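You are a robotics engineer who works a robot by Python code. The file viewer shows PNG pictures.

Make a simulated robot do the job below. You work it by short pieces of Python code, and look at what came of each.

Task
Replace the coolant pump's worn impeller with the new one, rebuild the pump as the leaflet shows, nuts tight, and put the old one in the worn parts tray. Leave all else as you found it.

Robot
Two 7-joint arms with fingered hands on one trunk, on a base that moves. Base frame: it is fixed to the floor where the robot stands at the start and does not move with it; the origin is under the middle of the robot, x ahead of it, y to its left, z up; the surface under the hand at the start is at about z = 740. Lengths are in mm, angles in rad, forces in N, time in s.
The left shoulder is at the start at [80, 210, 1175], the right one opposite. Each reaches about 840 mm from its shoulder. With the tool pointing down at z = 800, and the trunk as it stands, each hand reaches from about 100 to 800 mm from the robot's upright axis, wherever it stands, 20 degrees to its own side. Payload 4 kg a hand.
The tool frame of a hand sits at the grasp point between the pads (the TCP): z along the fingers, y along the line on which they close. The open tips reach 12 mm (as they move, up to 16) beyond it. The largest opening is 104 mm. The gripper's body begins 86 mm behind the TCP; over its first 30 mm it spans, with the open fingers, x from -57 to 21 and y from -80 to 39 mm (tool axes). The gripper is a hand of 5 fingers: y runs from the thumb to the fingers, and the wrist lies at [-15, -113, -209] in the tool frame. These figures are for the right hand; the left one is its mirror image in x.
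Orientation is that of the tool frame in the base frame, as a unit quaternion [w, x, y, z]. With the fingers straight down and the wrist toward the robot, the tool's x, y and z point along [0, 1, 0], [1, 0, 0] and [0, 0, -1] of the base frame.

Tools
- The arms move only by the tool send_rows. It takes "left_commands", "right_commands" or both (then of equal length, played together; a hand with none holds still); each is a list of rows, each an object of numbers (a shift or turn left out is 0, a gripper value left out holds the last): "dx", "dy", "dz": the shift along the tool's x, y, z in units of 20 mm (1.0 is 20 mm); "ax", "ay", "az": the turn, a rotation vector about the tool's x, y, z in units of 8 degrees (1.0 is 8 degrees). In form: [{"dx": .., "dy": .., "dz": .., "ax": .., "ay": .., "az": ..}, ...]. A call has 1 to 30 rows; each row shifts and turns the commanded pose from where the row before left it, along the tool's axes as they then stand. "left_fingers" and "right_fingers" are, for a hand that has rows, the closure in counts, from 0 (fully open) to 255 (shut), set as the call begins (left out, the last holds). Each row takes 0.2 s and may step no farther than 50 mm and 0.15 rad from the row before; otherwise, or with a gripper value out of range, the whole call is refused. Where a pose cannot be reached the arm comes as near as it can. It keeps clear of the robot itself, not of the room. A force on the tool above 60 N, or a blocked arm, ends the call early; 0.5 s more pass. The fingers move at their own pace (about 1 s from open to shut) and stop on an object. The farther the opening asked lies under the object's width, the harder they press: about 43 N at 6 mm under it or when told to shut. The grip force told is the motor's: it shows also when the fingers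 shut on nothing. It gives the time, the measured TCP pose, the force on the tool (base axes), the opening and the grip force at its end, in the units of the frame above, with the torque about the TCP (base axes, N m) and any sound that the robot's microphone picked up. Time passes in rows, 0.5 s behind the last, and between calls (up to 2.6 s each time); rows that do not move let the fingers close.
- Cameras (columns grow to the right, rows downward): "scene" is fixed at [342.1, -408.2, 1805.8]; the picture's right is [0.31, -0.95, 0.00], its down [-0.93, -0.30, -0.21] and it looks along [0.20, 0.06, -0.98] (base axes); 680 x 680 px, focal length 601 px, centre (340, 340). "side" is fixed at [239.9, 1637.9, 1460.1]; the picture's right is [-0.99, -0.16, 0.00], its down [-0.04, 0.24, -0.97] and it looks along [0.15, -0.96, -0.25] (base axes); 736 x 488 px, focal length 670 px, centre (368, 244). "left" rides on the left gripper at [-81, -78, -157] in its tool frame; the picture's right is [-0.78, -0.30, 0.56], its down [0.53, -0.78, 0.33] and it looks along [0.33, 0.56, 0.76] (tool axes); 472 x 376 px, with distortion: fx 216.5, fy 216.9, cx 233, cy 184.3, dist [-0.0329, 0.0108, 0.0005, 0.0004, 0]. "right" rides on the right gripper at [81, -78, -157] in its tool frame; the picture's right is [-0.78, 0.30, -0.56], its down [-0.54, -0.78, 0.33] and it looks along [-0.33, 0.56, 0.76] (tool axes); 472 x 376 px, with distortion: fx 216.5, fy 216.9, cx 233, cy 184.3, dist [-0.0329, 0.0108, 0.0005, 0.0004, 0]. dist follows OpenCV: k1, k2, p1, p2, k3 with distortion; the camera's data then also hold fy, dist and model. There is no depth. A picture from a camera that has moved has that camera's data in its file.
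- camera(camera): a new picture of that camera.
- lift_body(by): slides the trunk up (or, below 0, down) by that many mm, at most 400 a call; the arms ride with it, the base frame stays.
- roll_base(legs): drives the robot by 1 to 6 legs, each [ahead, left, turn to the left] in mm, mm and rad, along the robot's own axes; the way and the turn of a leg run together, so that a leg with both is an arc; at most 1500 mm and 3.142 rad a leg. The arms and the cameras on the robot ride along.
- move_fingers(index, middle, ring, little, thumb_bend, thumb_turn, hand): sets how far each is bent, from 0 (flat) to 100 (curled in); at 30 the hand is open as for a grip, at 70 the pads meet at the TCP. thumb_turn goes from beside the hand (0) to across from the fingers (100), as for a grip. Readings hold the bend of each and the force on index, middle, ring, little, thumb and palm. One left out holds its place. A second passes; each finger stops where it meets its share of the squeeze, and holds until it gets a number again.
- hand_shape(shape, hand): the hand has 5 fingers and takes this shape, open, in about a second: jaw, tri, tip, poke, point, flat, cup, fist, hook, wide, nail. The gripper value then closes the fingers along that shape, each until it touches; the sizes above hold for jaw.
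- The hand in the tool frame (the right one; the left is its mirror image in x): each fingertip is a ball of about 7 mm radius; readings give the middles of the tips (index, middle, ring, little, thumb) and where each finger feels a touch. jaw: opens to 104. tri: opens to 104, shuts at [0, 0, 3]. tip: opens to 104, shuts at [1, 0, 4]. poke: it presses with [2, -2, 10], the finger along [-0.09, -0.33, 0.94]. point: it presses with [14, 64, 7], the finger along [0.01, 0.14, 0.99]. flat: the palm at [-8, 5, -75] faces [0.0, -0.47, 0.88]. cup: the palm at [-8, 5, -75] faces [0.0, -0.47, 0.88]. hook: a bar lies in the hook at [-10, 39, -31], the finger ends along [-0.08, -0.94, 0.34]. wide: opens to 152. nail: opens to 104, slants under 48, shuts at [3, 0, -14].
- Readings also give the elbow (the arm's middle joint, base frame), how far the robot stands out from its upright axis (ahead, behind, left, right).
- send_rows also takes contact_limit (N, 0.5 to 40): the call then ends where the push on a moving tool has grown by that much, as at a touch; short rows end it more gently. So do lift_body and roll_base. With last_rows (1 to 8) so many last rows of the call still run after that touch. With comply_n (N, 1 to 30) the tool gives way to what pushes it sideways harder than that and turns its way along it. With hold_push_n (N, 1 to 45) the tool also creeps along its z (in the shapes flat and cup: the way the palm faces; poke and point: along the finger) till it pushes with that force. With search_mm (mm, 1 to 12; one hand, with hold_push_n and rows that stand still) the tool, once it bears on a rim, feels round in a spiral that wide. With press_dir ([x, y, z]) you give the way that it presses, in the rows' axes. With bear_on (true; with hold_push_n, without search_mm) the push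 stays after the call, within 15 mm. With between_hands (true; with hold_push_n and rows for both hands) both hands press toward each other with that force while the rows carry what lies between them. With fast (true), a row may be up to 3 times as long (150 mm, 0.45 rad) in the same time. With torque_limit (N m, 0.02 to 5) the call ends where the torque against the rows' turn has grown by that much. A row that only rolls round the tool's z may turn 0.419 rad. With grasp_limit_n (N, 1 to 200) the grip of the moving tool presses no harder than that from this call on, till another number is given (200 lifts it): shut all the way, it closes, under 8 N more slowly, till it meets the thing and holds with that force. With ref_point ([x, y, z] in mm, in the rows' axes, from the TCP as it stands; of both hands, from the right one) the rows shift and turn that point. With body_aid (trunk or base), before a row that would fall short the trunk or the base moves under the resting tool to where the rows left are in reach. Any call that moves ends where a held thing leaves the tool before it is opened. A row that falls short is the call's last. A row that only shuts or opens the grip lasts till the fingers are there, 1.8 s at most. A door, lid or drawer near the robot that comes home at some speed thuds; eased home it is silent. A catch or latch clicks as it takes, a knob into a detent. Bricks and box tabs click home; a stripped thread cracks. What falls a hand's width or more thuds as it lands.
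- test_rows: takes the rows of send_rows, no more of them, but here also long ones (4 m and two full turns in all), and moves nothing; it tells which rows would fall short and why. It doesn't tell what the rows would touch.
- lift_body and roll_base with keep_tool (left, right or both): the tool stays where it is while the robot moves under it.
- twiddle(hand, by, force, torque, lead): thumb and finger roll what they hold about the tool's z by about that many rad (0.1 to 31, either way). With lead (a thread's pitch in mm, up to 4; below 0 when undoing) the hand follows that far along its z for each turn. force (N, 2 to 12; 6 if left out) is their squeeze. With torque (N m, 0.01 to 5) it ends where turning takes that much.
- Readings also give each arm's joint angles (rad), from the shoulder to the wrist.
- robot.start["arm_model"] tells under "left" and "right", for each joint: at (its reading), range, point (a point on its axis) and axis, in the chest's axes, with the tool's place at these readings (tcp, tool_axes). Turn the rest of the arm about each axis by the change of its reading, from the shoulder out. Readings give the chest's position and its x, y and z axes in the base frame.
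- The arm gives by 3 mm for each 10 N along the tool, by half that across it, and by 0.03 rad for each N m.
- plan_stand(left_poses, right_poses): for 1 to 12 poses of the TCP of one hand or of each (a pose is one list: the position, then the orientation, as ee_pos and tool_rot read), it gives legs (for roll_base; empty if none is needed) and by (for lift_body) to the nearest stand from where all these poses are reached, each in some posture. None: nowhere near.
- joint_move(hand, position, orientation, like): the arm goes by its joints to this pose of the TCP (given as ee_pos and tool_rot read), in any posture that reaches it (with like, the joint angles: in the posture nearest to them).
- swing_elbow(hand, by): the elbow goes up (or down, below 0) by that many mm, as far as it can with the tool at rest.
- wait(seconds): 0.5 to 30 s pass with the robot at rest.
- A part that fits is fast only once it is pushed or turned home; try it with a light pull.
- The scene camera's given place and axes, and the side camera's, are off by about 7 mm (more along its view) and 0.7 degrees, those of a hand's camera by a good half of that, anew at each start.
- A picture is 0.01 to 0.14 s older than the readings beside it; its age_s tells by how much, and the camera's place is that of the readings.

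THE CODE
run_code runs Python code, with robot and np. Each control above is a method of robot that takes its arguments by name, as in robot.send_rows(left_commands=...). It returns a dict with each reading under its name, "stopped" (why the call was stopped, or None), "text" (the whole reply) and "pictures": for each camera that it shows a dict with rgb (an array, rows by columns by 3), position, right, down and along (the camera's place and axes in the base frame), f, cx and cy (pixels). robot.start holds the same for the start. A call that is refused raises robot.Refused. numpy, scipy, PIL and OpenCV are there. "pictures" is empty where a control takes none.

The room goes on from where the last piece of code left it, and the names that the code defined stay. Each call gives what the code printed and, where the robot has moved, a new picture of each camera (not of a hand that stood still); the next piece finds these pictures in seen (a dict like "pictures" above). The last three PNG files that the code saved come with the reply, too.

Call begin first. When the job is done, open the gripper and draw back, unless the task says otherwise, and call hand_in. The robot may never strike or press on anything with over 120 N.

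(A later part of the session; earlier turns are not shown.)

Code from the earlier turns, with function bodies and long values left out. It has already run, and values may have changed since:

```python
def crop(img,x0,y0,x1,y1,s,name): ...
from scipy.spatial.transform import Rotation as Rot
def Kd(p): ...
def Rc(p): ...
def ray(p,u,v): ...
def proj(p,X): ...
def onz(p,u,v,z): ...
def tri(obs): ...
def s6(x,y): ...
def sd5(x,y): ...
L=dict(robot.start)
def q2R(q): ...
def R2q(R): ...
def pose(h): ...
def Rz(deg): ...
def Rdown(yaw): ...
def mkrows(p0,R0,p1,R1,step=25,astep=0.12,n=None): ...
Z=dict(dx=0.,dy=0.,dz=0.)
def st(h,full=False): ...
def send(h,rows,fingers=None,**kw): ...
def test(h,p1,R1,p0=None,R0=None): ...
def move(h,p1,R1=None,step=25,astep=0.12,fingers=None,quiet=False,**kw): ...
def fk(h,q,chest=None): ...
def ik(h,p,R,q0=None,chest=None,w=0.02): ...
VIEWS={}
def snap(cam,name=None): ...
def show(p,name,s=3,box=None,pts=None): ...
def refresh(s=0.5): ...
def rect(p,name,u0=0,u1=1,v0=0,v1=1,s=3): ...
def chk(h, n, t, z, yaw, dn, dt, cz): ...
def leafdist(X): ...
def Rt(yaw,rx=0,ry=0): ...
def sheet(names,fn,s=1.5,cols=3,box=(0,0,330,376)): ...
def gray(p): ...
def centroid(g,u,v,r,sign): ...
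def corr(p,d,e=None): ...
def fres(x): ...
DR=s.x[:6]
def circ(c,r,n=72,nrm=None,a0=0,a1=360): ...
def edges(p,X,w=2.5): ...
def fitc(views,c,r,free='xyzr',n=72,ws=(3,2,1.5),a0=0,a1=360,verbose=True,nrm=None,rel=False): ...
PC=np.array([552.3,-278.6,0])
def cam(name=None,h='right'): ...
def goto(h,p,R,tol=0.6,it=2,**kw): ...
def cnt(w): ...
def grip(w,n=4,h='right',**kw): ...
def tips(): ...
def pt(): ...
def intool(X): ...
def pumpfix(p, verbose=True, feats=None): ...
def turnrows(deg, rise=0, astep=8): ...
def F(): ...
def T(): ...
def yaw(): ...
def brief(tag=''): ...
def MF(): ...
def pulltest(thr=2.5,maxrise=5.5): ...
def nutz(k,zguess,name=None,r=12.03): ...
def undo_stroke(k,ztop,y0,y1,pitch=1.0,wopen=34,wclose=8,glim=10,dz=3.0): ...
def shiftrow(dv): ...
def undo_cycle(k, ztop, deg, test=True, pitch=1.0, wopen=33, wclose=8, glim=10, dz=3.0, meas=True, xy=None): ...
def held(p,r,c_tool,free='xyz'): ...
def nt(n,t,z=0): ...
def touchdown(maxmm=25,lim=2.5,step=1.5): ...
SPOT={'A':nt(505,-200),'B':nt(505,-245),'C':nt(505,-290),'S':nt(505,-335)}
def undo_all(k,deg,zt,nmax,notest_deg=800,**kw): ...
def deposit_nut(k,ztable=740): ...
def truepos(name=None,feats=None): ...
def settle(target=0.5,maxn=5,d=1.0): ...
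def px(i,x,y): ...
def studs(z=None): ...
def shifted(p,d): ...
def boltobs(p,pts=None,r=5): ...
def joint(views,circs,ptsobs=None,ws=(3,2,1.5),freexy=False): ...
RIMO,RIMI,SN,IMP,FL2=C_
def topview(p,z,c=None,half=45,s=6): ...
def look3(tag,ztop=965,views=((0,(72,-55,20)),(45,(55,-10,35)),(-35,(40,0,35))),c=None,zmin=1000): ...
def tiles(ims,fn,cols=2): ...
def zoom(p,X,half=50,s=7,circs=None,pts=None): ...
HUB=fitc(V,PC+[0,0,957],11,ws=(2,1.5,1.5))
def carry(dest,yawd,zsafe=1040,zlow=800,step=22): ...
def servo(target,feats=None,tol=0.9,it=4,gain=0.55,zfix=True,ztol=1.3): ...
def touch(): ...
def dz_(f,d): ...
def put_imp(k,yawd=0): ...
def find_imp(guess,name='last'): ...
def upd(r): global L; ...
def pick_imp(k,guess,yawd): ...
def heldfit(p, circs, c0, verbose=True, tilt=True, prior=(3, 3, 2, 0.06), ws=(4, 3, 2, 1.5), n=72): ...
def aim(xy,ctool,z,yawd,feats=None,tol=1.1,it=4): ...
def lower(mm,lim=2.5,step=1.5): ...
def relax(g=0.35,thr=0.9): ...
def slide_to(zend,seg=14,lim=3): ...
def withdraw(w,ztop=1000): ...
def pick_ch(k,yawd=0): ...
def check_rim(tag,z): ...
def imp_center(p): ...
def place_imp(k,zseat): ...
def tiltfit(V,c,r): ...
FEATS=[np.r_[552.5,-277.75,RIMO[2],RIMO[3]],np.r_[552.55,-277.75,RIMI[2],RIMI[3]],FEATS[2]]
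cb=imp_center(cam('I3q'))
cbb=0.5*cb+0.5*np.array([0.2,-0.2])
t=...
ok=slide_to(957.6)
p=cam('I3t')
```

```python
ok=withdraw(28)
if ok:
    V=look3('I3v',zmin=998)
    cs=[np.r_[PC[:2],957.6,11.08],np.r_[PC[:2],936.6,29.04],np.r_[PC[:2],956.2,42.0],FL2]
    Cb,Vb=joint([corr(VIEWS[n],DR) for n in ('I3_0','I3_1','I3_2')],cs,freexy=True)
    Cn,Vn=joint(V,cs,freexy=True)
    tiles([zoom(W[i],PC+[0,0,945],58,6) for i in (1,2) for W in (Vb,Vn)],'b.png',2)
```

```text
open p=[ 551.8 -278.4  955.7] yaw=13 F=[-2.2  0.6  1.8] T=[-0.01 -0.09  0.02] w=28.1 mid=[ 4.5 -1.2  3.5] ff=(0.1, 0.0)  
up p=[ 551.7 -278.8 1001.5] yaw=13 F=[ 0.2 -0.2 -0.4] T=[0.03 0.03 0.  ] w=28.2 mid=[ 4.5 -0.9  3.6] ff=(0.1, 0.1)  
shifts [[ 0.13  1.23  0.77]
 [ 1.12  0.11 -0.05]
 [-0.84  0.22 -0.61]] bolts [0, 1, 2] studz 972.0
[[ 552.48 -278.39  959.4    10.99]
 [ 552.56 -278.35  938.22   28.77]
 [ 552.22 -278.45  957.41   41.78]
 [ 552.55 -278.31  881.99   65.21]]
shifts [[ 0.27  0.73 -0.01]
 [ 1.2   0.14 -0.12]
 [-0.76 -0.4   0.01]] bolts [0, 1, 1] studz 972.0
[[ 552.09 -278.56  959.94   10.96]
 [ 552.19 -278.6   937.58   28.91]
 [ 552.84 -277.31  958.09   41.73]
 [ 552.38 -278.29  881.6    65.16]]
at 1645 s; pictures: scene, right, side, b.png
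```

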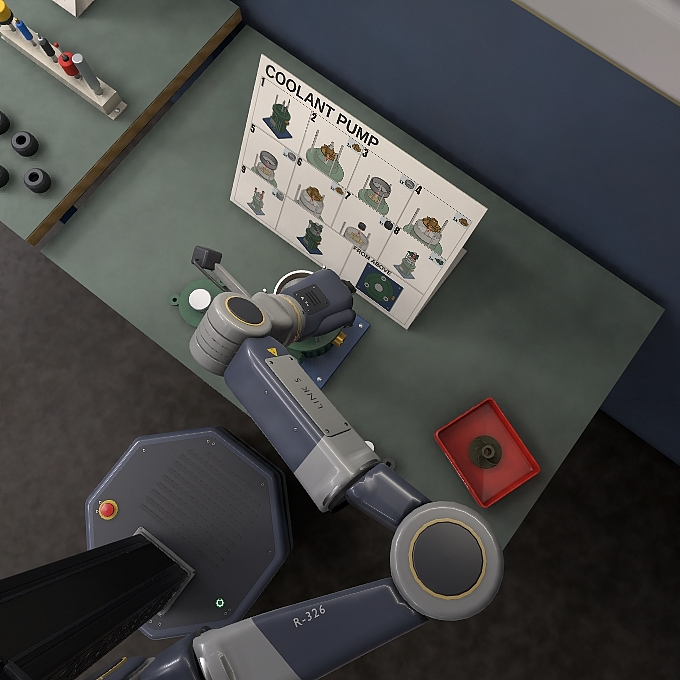

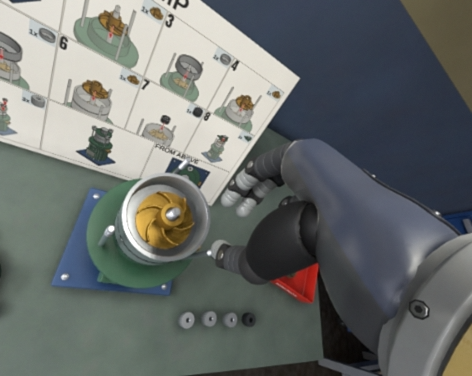

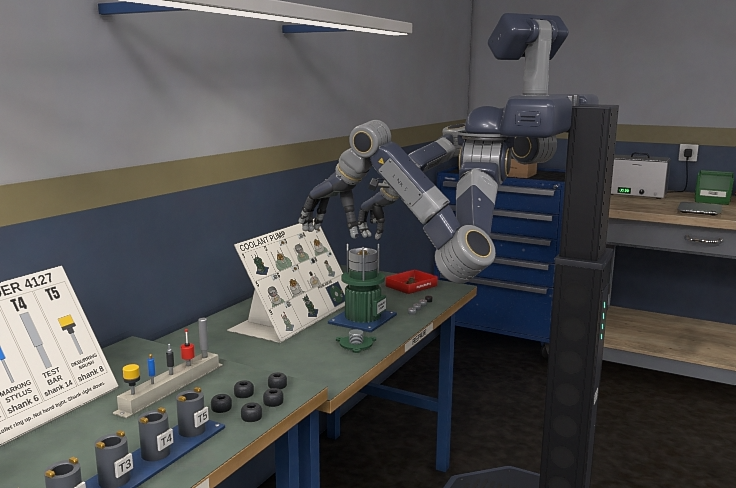

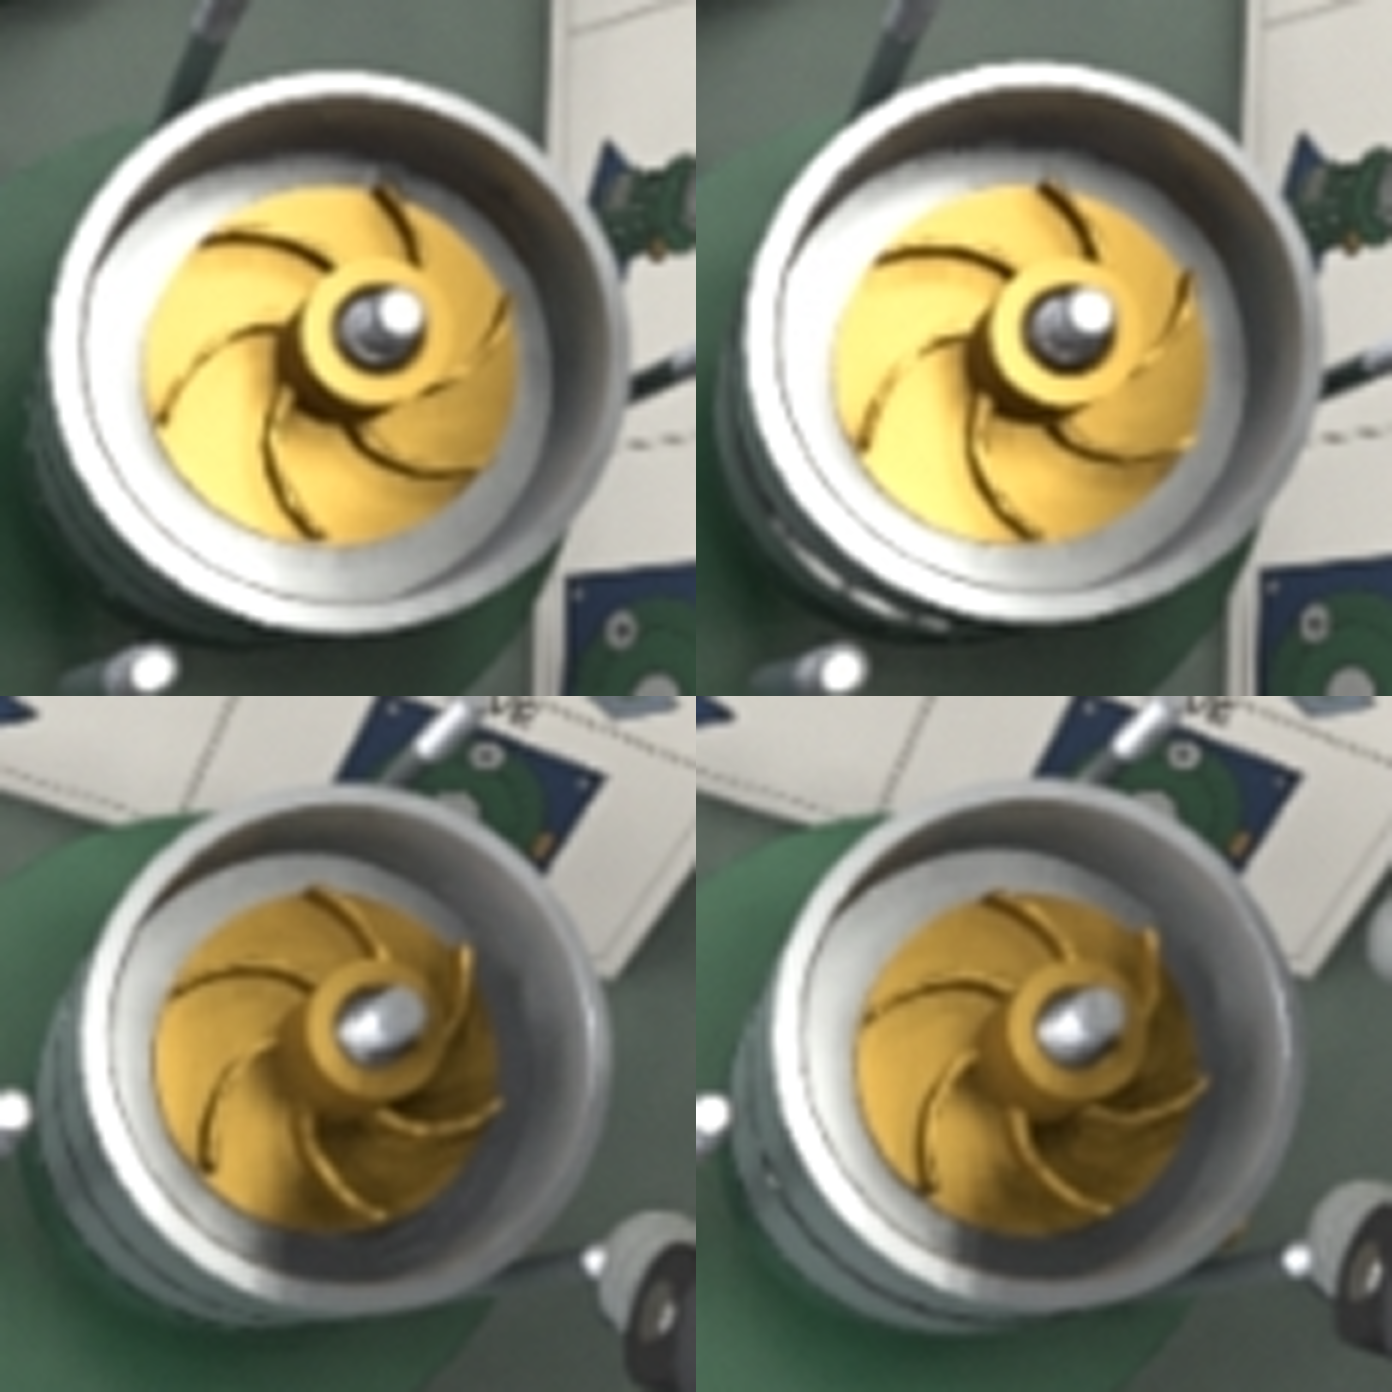

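```python
FEATS=[np.r_[552.65,-277.55,RIMO[2],RIMO[3]],np.r_[552.7,-277.55,RIMI[2],RIMI[3]],FEATS[2]]
move('right',np.r_[pose('right')[0][:2],1030],quiet=True)
move('right',np.r_[SPOT['S'][:2],1030],Rdown(0),quiet=True)
upd(robot.hand_shape(shape='tip',hand='right'))
grip(36,7,grasp_limit_n=10); brief()
move('right',np.r_[SPOT['S'][:2],830],Rdown(0),quiet=True,step=20)
move('right',np.r_[SPOT['S'][:2],785],Rdown(0),quiet=True,step=6,contact_limit=3); refresh(); brief()
p=cam('Sp0'); x=fitc([p],np.r_[SPOT['S'][:2],756.0],12.03,'xy',ws=(5,3,2,1.5))
tiles([zoom(p,x[:3],40,8,circs=[x]),zoom(corr(VIEWS['Sdep'],DR),x[:3],40,8),zoom(corr(VIEWS['S0'],DR),np.r_[PC[:2],973.3],40,8),zoom(corr(VIEWS['S2'],DR),np.r_[PC[:2],973.3],40,8)],'b.png',2)
print(L['right_fingertips'] if 'right_fingertips' in L else [k for k in L if k.startswith('right')])
```

```text
p=[ 364.9 -485.9 1029.7] yaw=-0 F=[-0.8  0.5  0.4] T=[-0.01 -0.01  0.03] w=35.7 mid=[-0.  -0.4  3.5] ff=(0.1, 0.0)  
 p=[ 364.5 -485.4  785.6] yaw=-0 F=[-0.4 -0.5  0.3] T=[ 0.   -0.04  0.02] w=35.7 mid=[-0.  -0.4  3.5] ff=(0.1, 0.0)  
fit [ 364.77 -487.11  756.     12.03] med 0.06 n 40
[[-0.1, 24.8, 4.6], [-9.4, -3.9, -45.9], [-24.6, -6.7, -54.3], [-36.1, -8.4, -61.9], [0.0, -25.6, 2.4]]
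at 1658 s; pictures: scene, right, side, b.png
```

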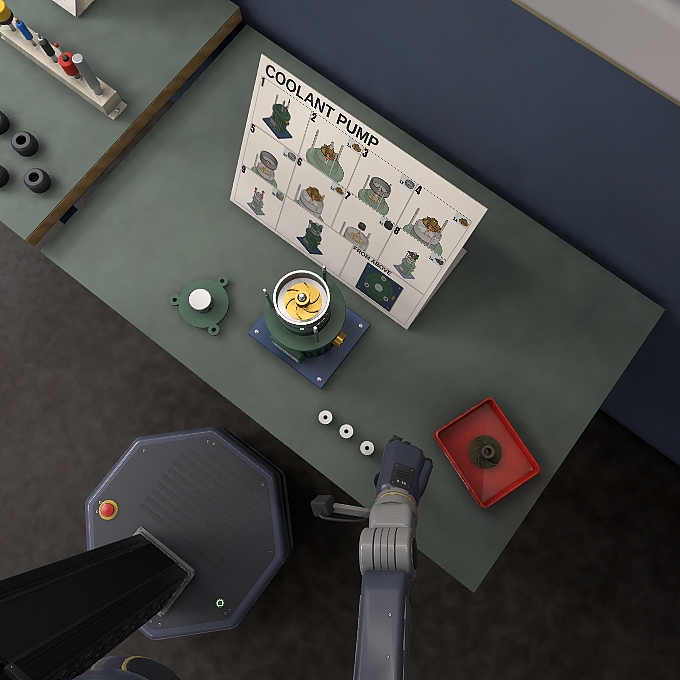

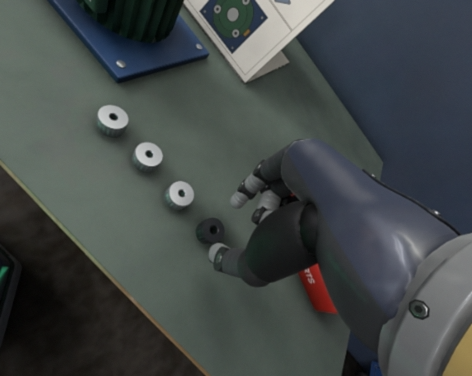

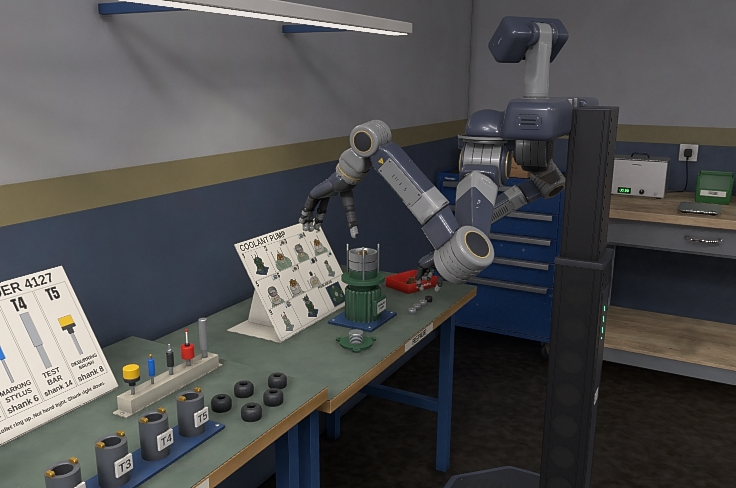

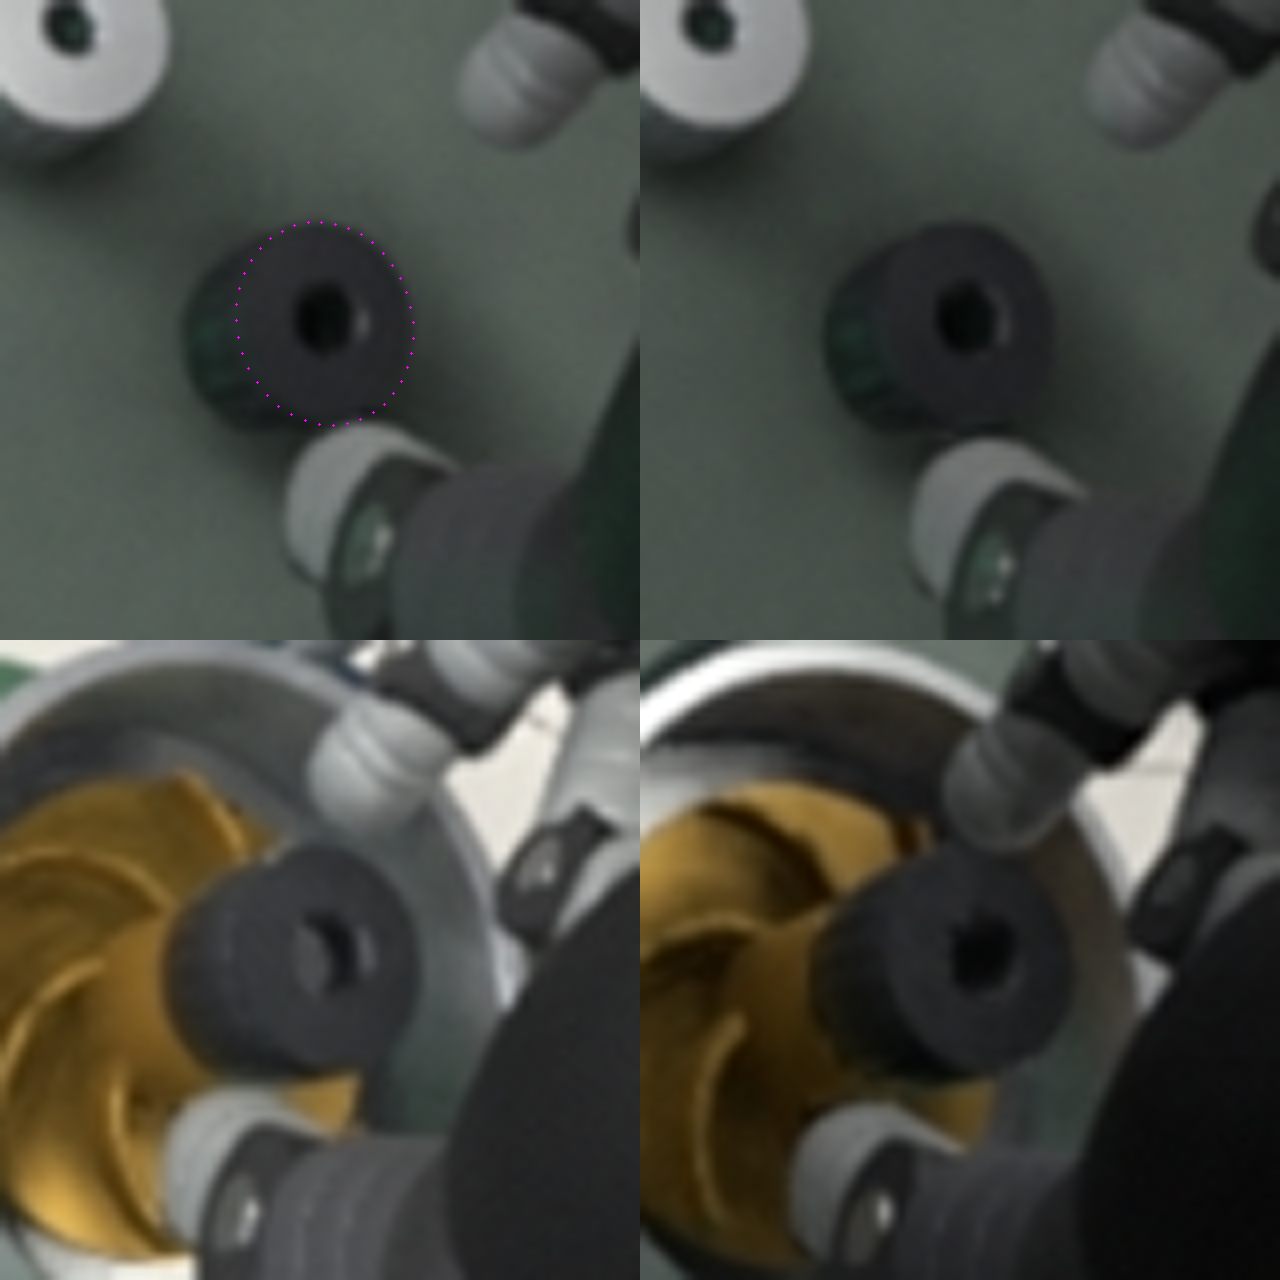

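```python
def pick_nut(k,c,yawd,zt=756.0,dz=2.5,r0=12.03):
    r=move('right',np.r_[c[:2],zt+9],Rdown(yawd),step=4,contact_limit=2.5,quiet=True)
    r=move('right',np.r_[c[:2],zt-dz+0.5],Rdown(yawd),step=2,contact_limit=2.5,quiet=True); refresh(); brief('at nut')
    for i in range(3):
        p=cam(k+'p1'); x=fitc([p],np.r_[c[:2],zt],r0,'xy',ws=(3,2,1.5),verbose=False); it=intool(x[:3]); print('nut in tool',it)
        e=np.r_[x[:2],zt-dz]-pose('right')[0]
        if abs(it[0])<0.8 and abs(it[1])<1.6 and abs(e[2])<1.6 or i==2: break
        send('right',[shiftrow(e*0.7),Z,Z,Z]); brief('corr')
    send('right',[Z]*6,fingers=cnt(8),grasp_limit_n=10); brief('grip'); touch()
    z0=pose('right')[0][2]
    send('right',[dict(dz=-0.15)]*4+[dict(dz=-0.4)]*5+[Z]*3); brief('up'); touch()
    p2=cam(k+'p2'); c_,ax,pts=heldfit(p2,[(0,r0)],(0,0,z0-zt),prior=(1.5,1.5,0.4,0.04),ws=(3,2,1.5))
    tiles([zoom(p,x[:3],36,9,circs=[x]),zoom(p2,pose('right')[0],36,9,pts=pts)],'a.png',2)
    return z0-zt
dS=pick_nut('S',x,0); print(dS)
```

```text
at nut p=[ 363.9 -488.9  755.2] yaw=0 F=[-0.1  0.4  0.1] T=[-0.03  0.02  0.03] w=35.7 mid=[-0.  -0.4  3.5] ff=(0.0, 0.0)  
nut in tool [ 0.75  2.33 -0.79]
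corr p=[ 366.4 -487.4  753.1] yaw=0 F=[ 0.4 -0.6  0.1] T=[0.02 0.01 0.01] w=35.7 mid=[-0.  -0.4  3.5] ff=(0.0, 0.0)  
nut in tool [ 1.13 -1.61 -2.91]
corr p=[ 365.1 -485.5  753.3] yaw=0 F=[ 0.1  0.3 -0.6] T=[ 0.01 -0.01  0.  ] w=35.7 mid=[-0.  -0.4  3.5] ff=(0.0, 0.1)  
nut in tool [-0.52  0.52 -2.7 ]
grip p=[ 365.  -485.6  753.2] yaw=0 F=[-0.5 -1.  -0.3] T=[-0.01  0.02  0.03] w=15.5 mid=[0.3 0.1 3.6] ff=(10.5, 10.5)  
['right_touch: [[1.1, 11.8, 3.8], -, -, -, [-0.7, -11.5, 2.4]]']
up p=[ 362.7 -485.9  805.3] yaw=0 F=[-0.1 -0.3 -0.5] T=[0.01 0.02 0.01] w=16.0 mid=[ 0.4 -0.2  3.9] ff=(10.3, 10.3)  
['right_touch: [[-0.5, 10.5, 4.0], -, -, -, [-0.2, -10.1, 3.0]]']
held: c [-1.45  2.46 -1.15] tilt deg [ 3.41 -0.21] med 0.15
-2.7999999999999545
at 1668 s; pictures: scene, right, side, a.png
```

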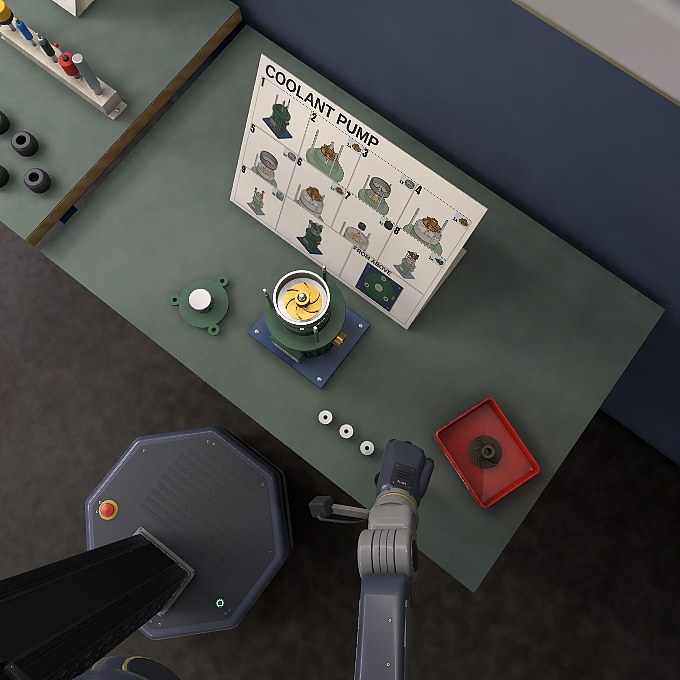

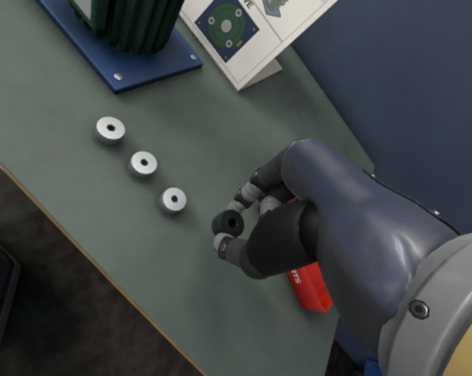

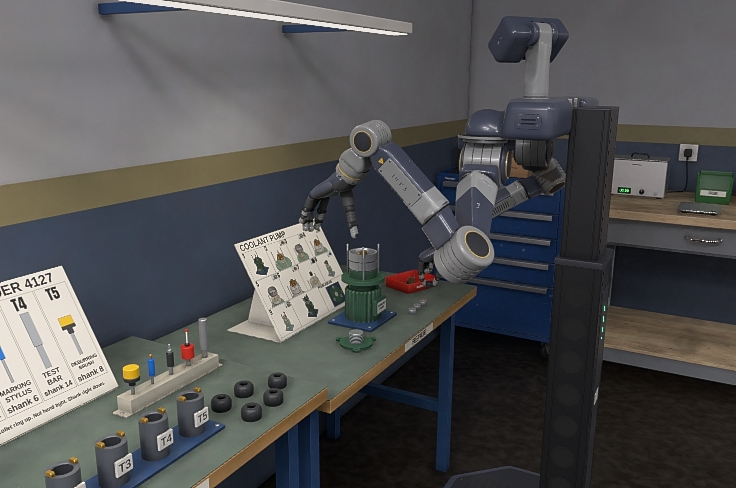

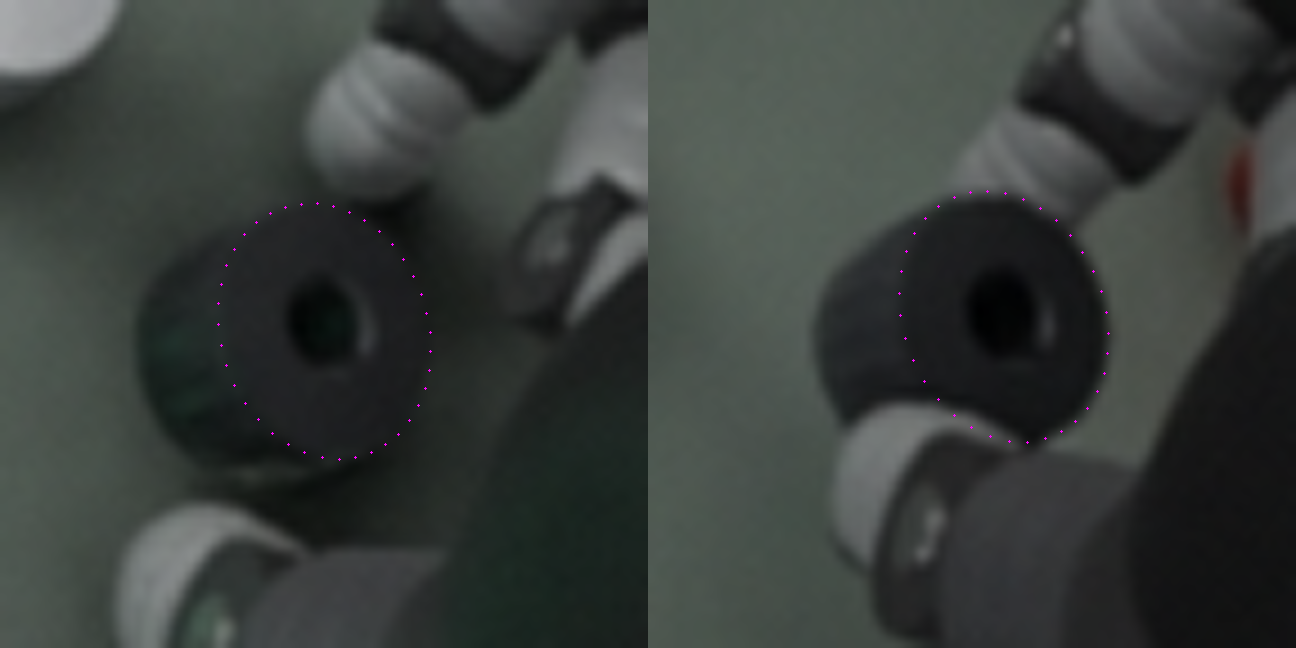

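```python
move('right',np.r_[pose('right')[0][:2],1025],quiet=True,step=20)
move('right',PC+[0,0,1025],Rdown(70),quiet=True,step=18); refresh(); brief()
cS=np.array([-0.3,0.7])
p=aim(PC,cS,989,70,tol=0.8,it=5); brief()
p=pumpfix(cam('Sq')); c_,ax,pts=heldfit(p,[(0,12.03)],(0,0.7,-2.8),prior=(1.5,1.5,0.2,0.03),ws=(3,2,1.5))
a,R=pose('right'); print('nut top world',a+p['d']+R@c_)
tiles([zoom(p,a-[0,0,10],45,8),zoom(p,a-[0,0,10],45,8,pts=pts,circs=[HUB,np.r_[PC[:2],970,4]])],'a.png',2)
```

```text
p=[ 552.9 -275.9 1026.9] yaw=69 F=[ 0.1 -1.  -0.7] T=[ 0.    0.   -0.03] w=15.5 mid=[ 0.2 -0.1  3.8] ff=(10.1, 10.2)  
  aim err cam [1.72 2.74 0.27] reading [0.58 1.74 0.2 ]
  aim err cam [-1.39  1.59  0.45] reading [-1.32  0.54  0.5 ]
  aim err cam [ 0.62 -0.52  0.39] reading [ 0.78 -0.46 -0.5 ]
  aim err cam [ 0.63 -0.57  0.43] reading [ 0.78 -0.46 -0.5 ]
  aim err cam [-0.64 -1.2  -0.13] reading [-0.12 -0.06  0.  ]
 p=[ 551.9 -279.1  989. ] yaw=70 F=[-0.1  1.2 -0.3] T=[-0.01 -0.05  0.  ] w=14.7 mid=[-0.1 -0.3  3.2] ff=(10.3, 10.1)  
camera shift [0.51 1.12 0.19]
held: c [-3.12  0.8   1.24] tilt deg [0.7  0.02] med 0.1
nut top world [ 555.62 -278.3   987.95]
at 1681 s; pictures: scene, right, side, a.png
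```

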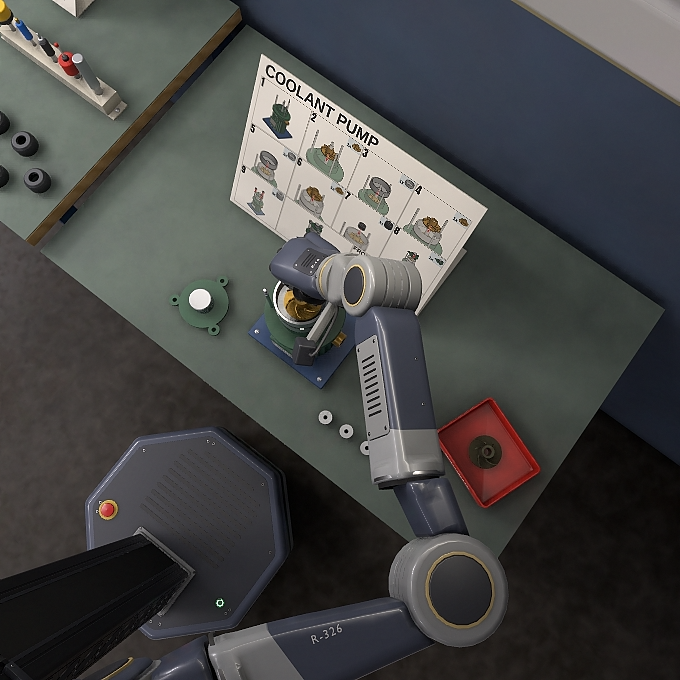

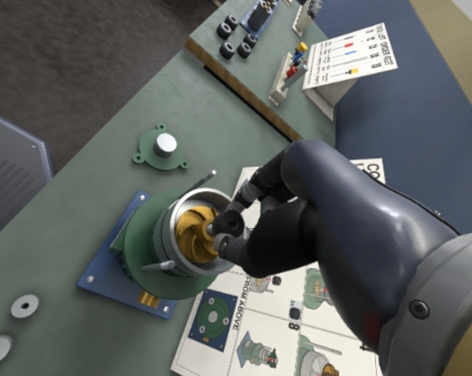

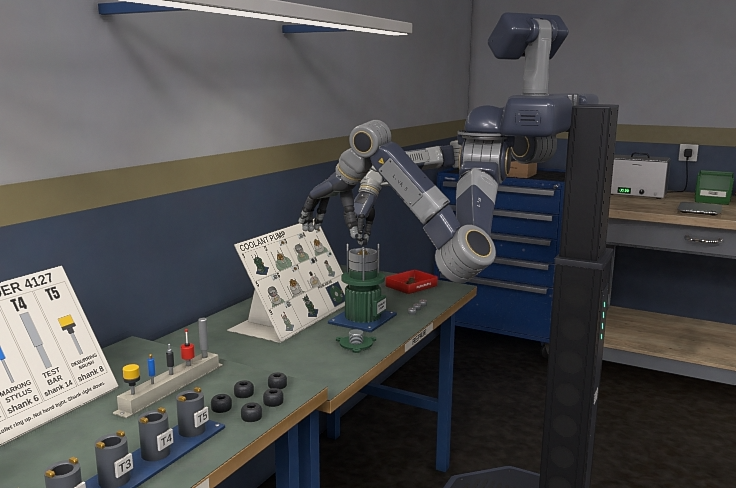

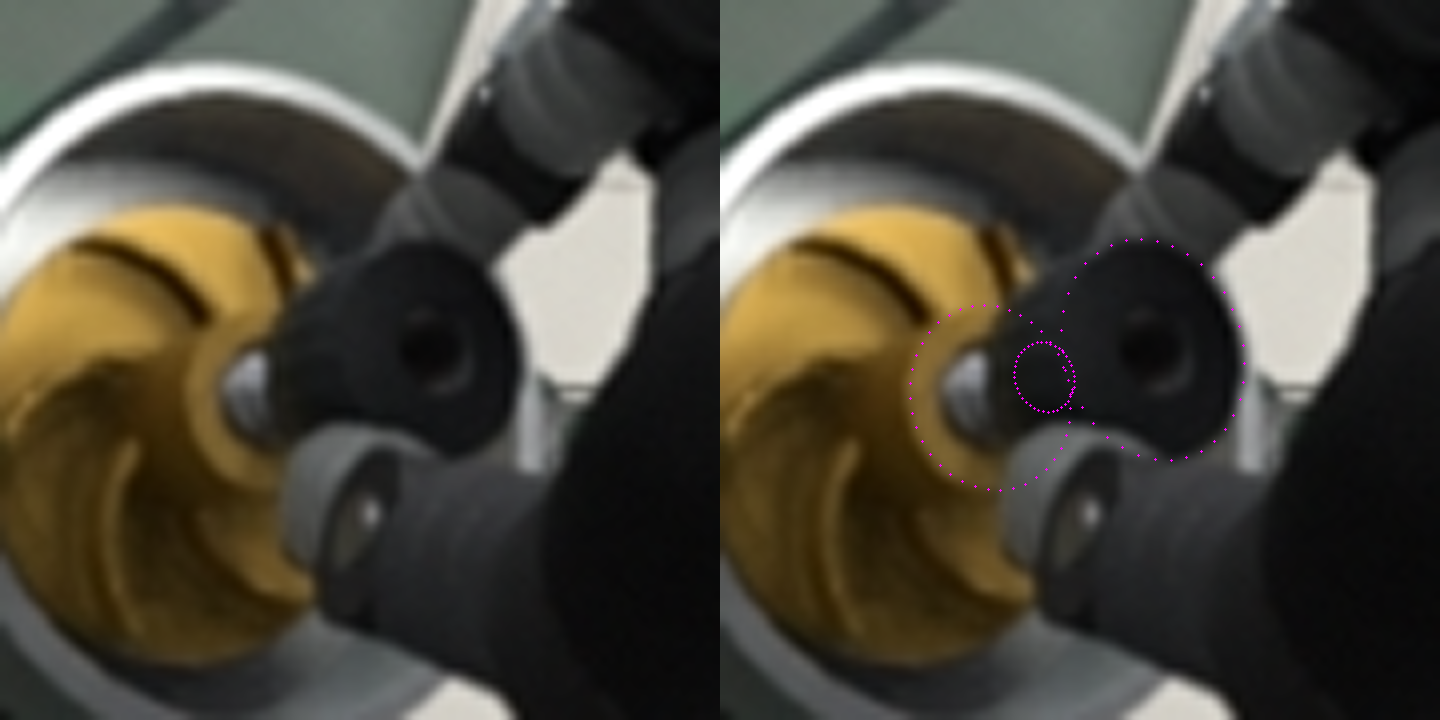

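```python
refresh(0.6); brief(); touch()
p=cam('Sq2')
from PIL import Image
def crop(p,u0=200,v0=190,n=64,s=10,gain=2.2):
    im=np.clip(p['rgb'][v0:v0+n,u0:u0+n].astype(float)*gain,0,255).astype(np.uint8)
    return Image.fromarray(im).resize((n*s,n*s),Image.BICUBIC)
print(type(zoom(p,a,45,8)))
W=Image.new('RGB',(1920,640))
for i,n in enumerate(['Sp2','Sq','Sq2']): W.paste(crop(VIEWS[n]),(640*i,0))
W.save('b.png')
for n in ['Sp2','Sq','Sq2']:
    q=VIEWS[n]; a,R=q['pose']; print(n,(np.array(q['position'])-a)@R, np.array(q['along'])@R, np.array(q['right'])@R)
```

```text
p=[ 551.9 -279.2  989. ] yaw=70 F=[-2.1  0.6 -0.6] T=[ 0.03 -0.02  0.01] w=15.4 mid=[ 0.1 -0.3  3.2] ff=(10.2, 10.1)  
['right_touch: [[0.7, 11.6, 3.4], -, -, -, [-0.1, -10.6, 3.1]]']
<class 'numpy.ndarray'>
Sp2 [  80.06  -77.01 -156.77] [-0.34  0.55  0.76] [-0.78  0.3  -0.56]
Sq [  80.63  -79.93 -157.39] [-0.34  0.55  0.76] [-0.78  0.3  -0.56]
Sq2 [  80.63  -79.93 -157.39] [-0.34  0.55  0.76] [-0.78  0.3  -0.56]
at 1681 s; pictures: scene, side, b.png
```

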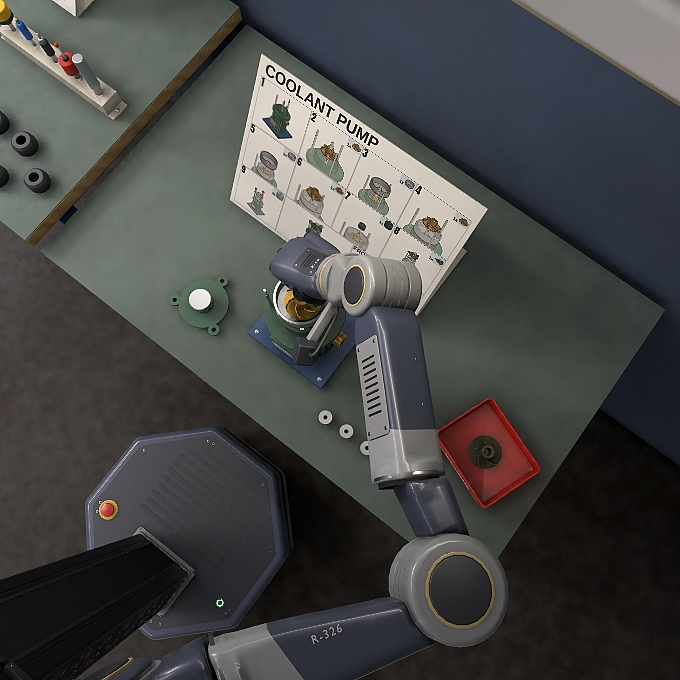

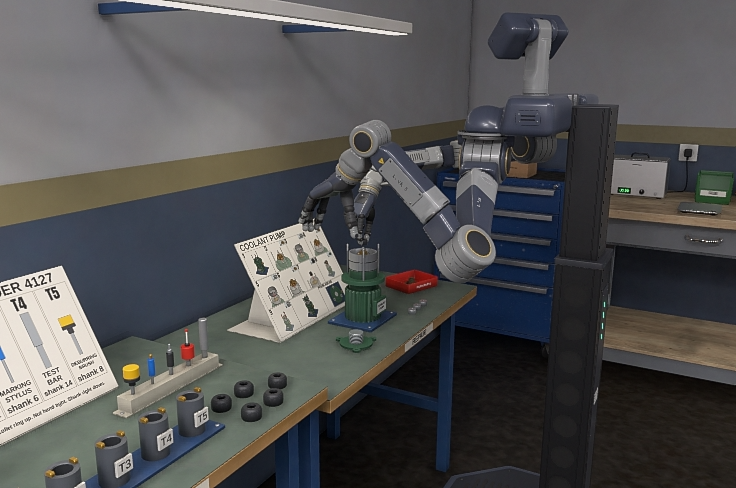

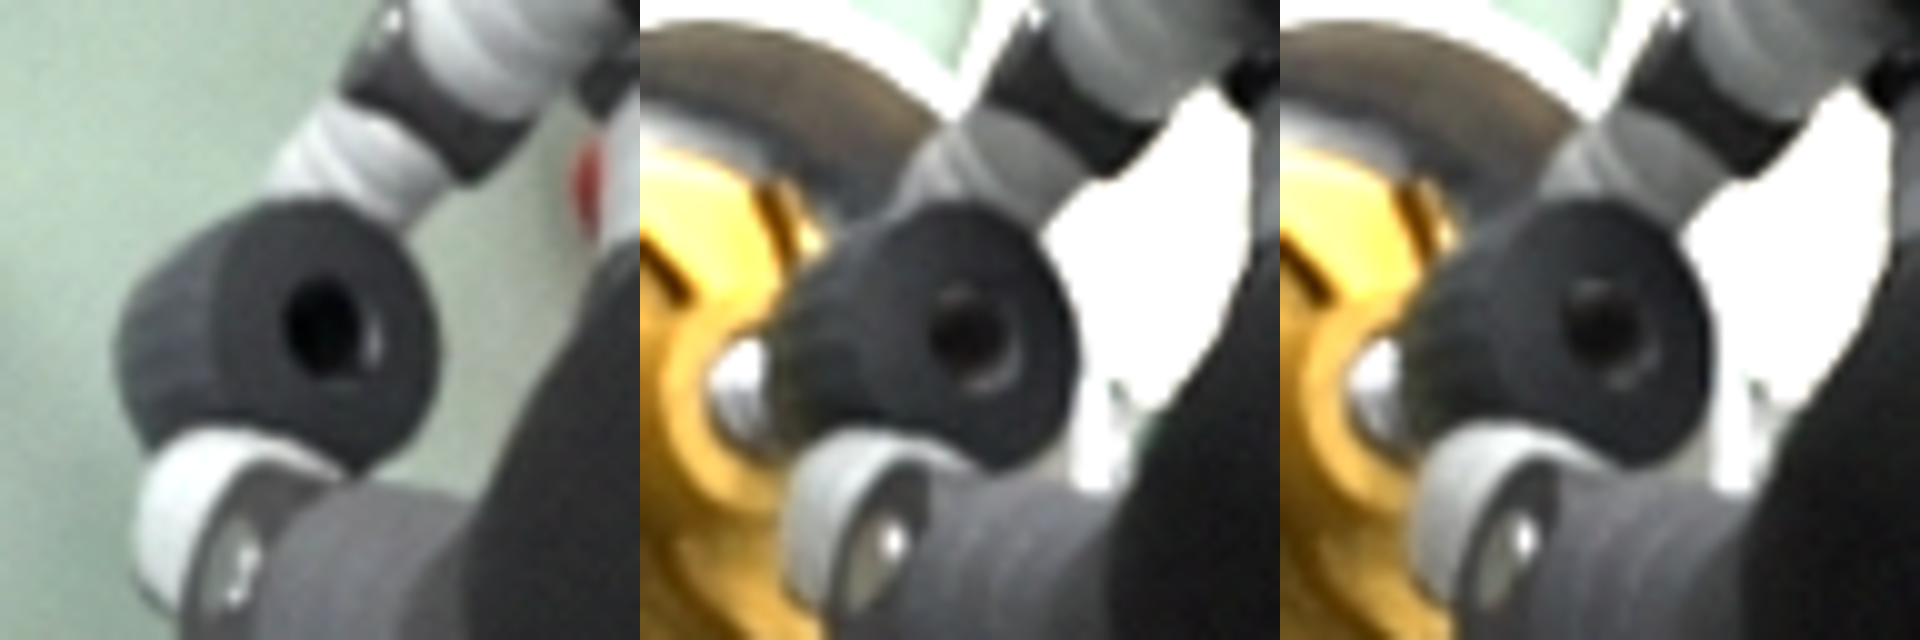

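```python
def RC(q): return np.array([q['right'],q['down'],q['along']],float).T
tc=[];rc=[]
for n,q in VIEWS.items():
    if 'pose' in q and not n.startswith('L'):
        a,R=q['pose']; tc.append(RC(q).T@(a-np.array(q['position']))); rc.append(Rot.from_matrix(RC(q).T@R))
tc=np.array(tc); TC=np.median(tc,0); RCT=Rot.concatenate(rc).mean().as_matrix(); print(TC,tc.std(0),len(tc))
def cam(name=None,h='right'):
    p=snap(h,name)
    if h!='right': return p
    p['pose_read']=p['pose']
    p['pose']=(np.array(p['position'])+RC(p)@TC, RC(p)@RCT)
    return corr(p,DR)
def truepos(name=None,feats=None):
    p=pumpfix(cam(name),verbose=False,feats=feats); return p['pose'][0]+p['d'],p
tp,p=truepos('Sq3'); print(tp,p['d'],pose('right')[0])
c_,ax,pts=heldfit(p,[(0,12.03)],(0,0.7,-2.8),prior=(1.5,1.5,0.03,0.03),ws=(3,2,1.5))
print('nut',tp+p['pose'][1]@c_)
```

```text
[ -1.97  34.35 190.42] [0.9  0.86 0.92] 140
[ 551.9  -279.63  989.01] [0.52 1.2  0.15] [ 551.9 -279.2  989. ]
held: c [-0.91  1.18 -2.8 ] tilt deg [7.1  3.56] med 0.21
nut [ 553.16 -278.85  991.81]
at 1681 s; pictures: none, as the robot has not moved
```

```python
t=lower(16,lim=2.5,step=0.7); touch()
tp,p=truepos('Sr'); print(tp)
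W=Image.new('RGB',(1280,640))
for i,n in enumerate(['Sq3','Sr']): W.paste(crop(VIEWS[n],190,190,gain=1.8),(640*i,0))
W.save('b.png')
```

```text
lower TOUCH p=[ 553.7 -279.1  976.2] yaw=70 F=[-0.9  1.1 -1.3] T=[-0.01 -0.01  0.  ] w=14.8 mid=[0.9 0.2 3.1] ff=(10.0, 9.9)  
['right_touch: [[1.4, 11.1, 3.7], -, -, -, [-0.2, -11.4, 2.6]]']
[ 552.3  -279.18  975.29]
at 1687 s; pictures: scene, right, side, b.png
```

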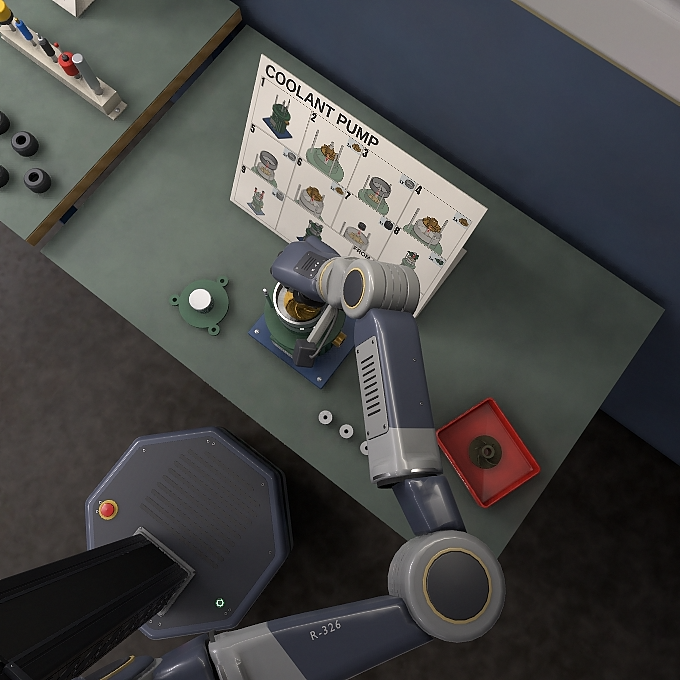

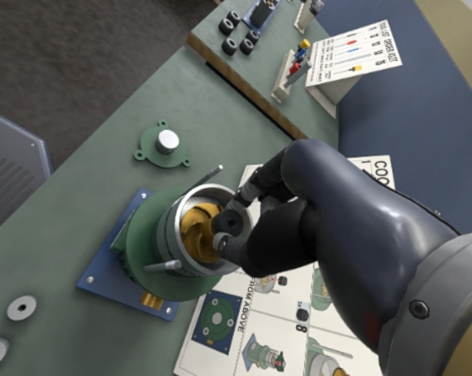

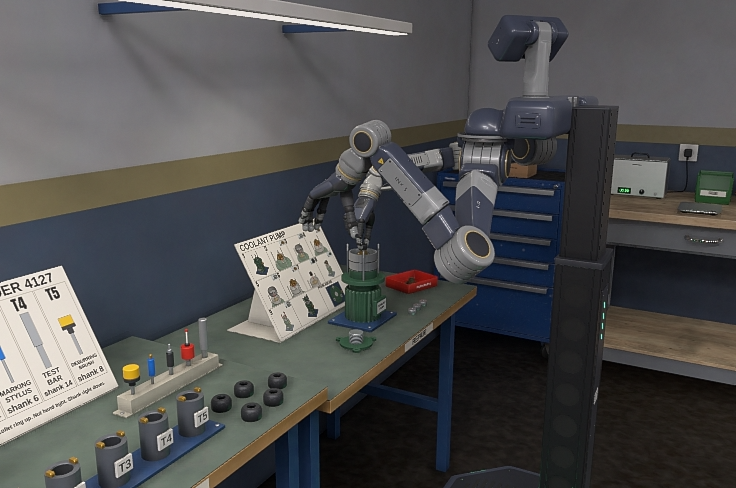

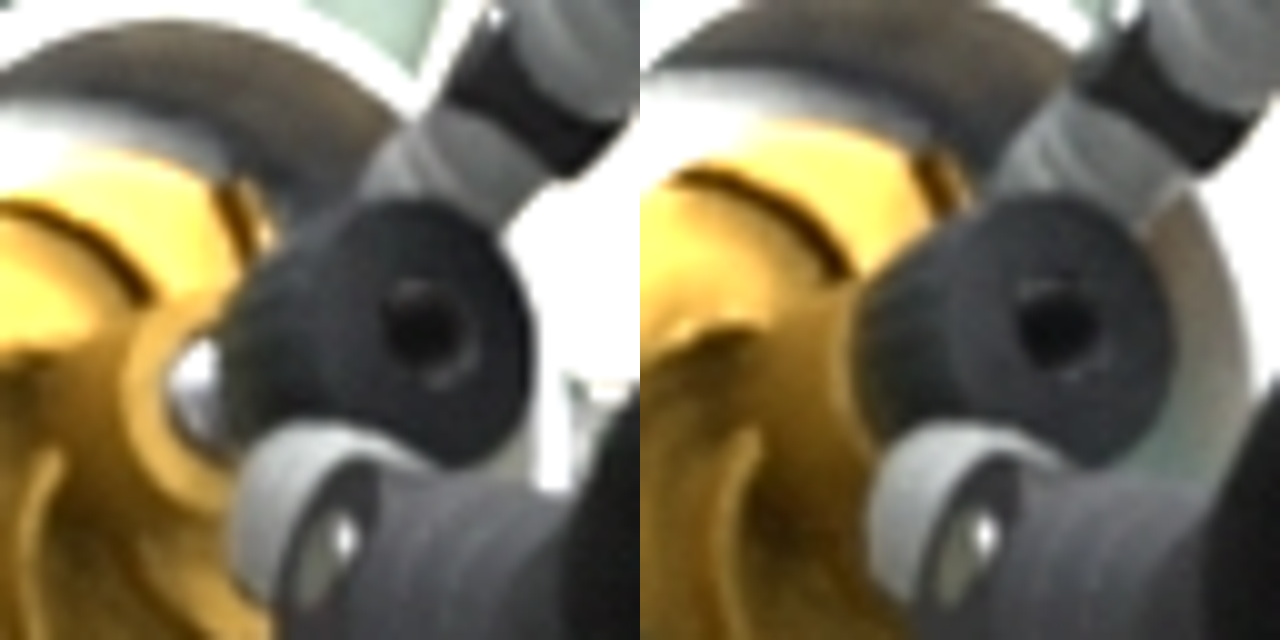

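```python
relax(); settle(1.0,4,0.8)
for i in range(3):
    r=send('right',turnrows(-40,-0.14)+[Z,Z],torque_limit=0.15); brief('cw')
    if r['stopped']: break
free,tot=pulltest(); brief(f'pull free={free} tot={tot}')
send('right',[dict(dz=tot/20)]+[Z]*3); brief('back')
tp,p=truepos('Ss'); print(tp)
```

```text
settled p=[ 553.3 -279.1  975.6] yaw=70 F=[ 0.3 -0.3  3.2] T=[ 0.    0.01 -0.01] w=15.0 mid=[0.4 0.1 3.2] ff=(10.7, 10.7)  
cw p=[ 553.2 -279.   975.6] yaw=30 F=[-0.4  0.6  2.6] T=[-0.01  0.03 -0.01] w=14.0 mid=[ 0.4 -0.7  3.1] ff=(10.8, 10.5)  
cw p=[ 552.3 -279.2  975.5] yaw=-10 F=[-0.8 -1.1  1.9] T=[-0.01  0.01  0.04] w=14.4 mid=[ 0.4 -1.   3.6] ff=(9.9, 11.0)  
cw p=[ 552.3 -278.4  972.9] yaw=-50 F=[-1.1  1.6  3.4] T=[ 0.06  0.01 -0.01] w=14.7 mid=[-0.3  0.2  3.9] ff=(9.8, 11.8)  
pull free=False tot=3.8 p=[ 553.6 -278.4  975.7] yaw=-50 F=[-2.1  1.5 -3.2] T=[-0.01 -0.01  0.03] w=13.4 mid=[-0.4 -0.8  3.8] ff=(8.1, 10.7)  
back p=[ 553.5 -278.1  974.9] yaw=-50 F=[-1.5  0.3  2.4] T=[ 0.   -0.02  0.01] w=13.5 mid=[-0.4 -0.8  3.8] ff=(9.4, 10.8)  
[ 553.01 -278.96  973.75]
at 1697 s; pictures: scene, right, side
```

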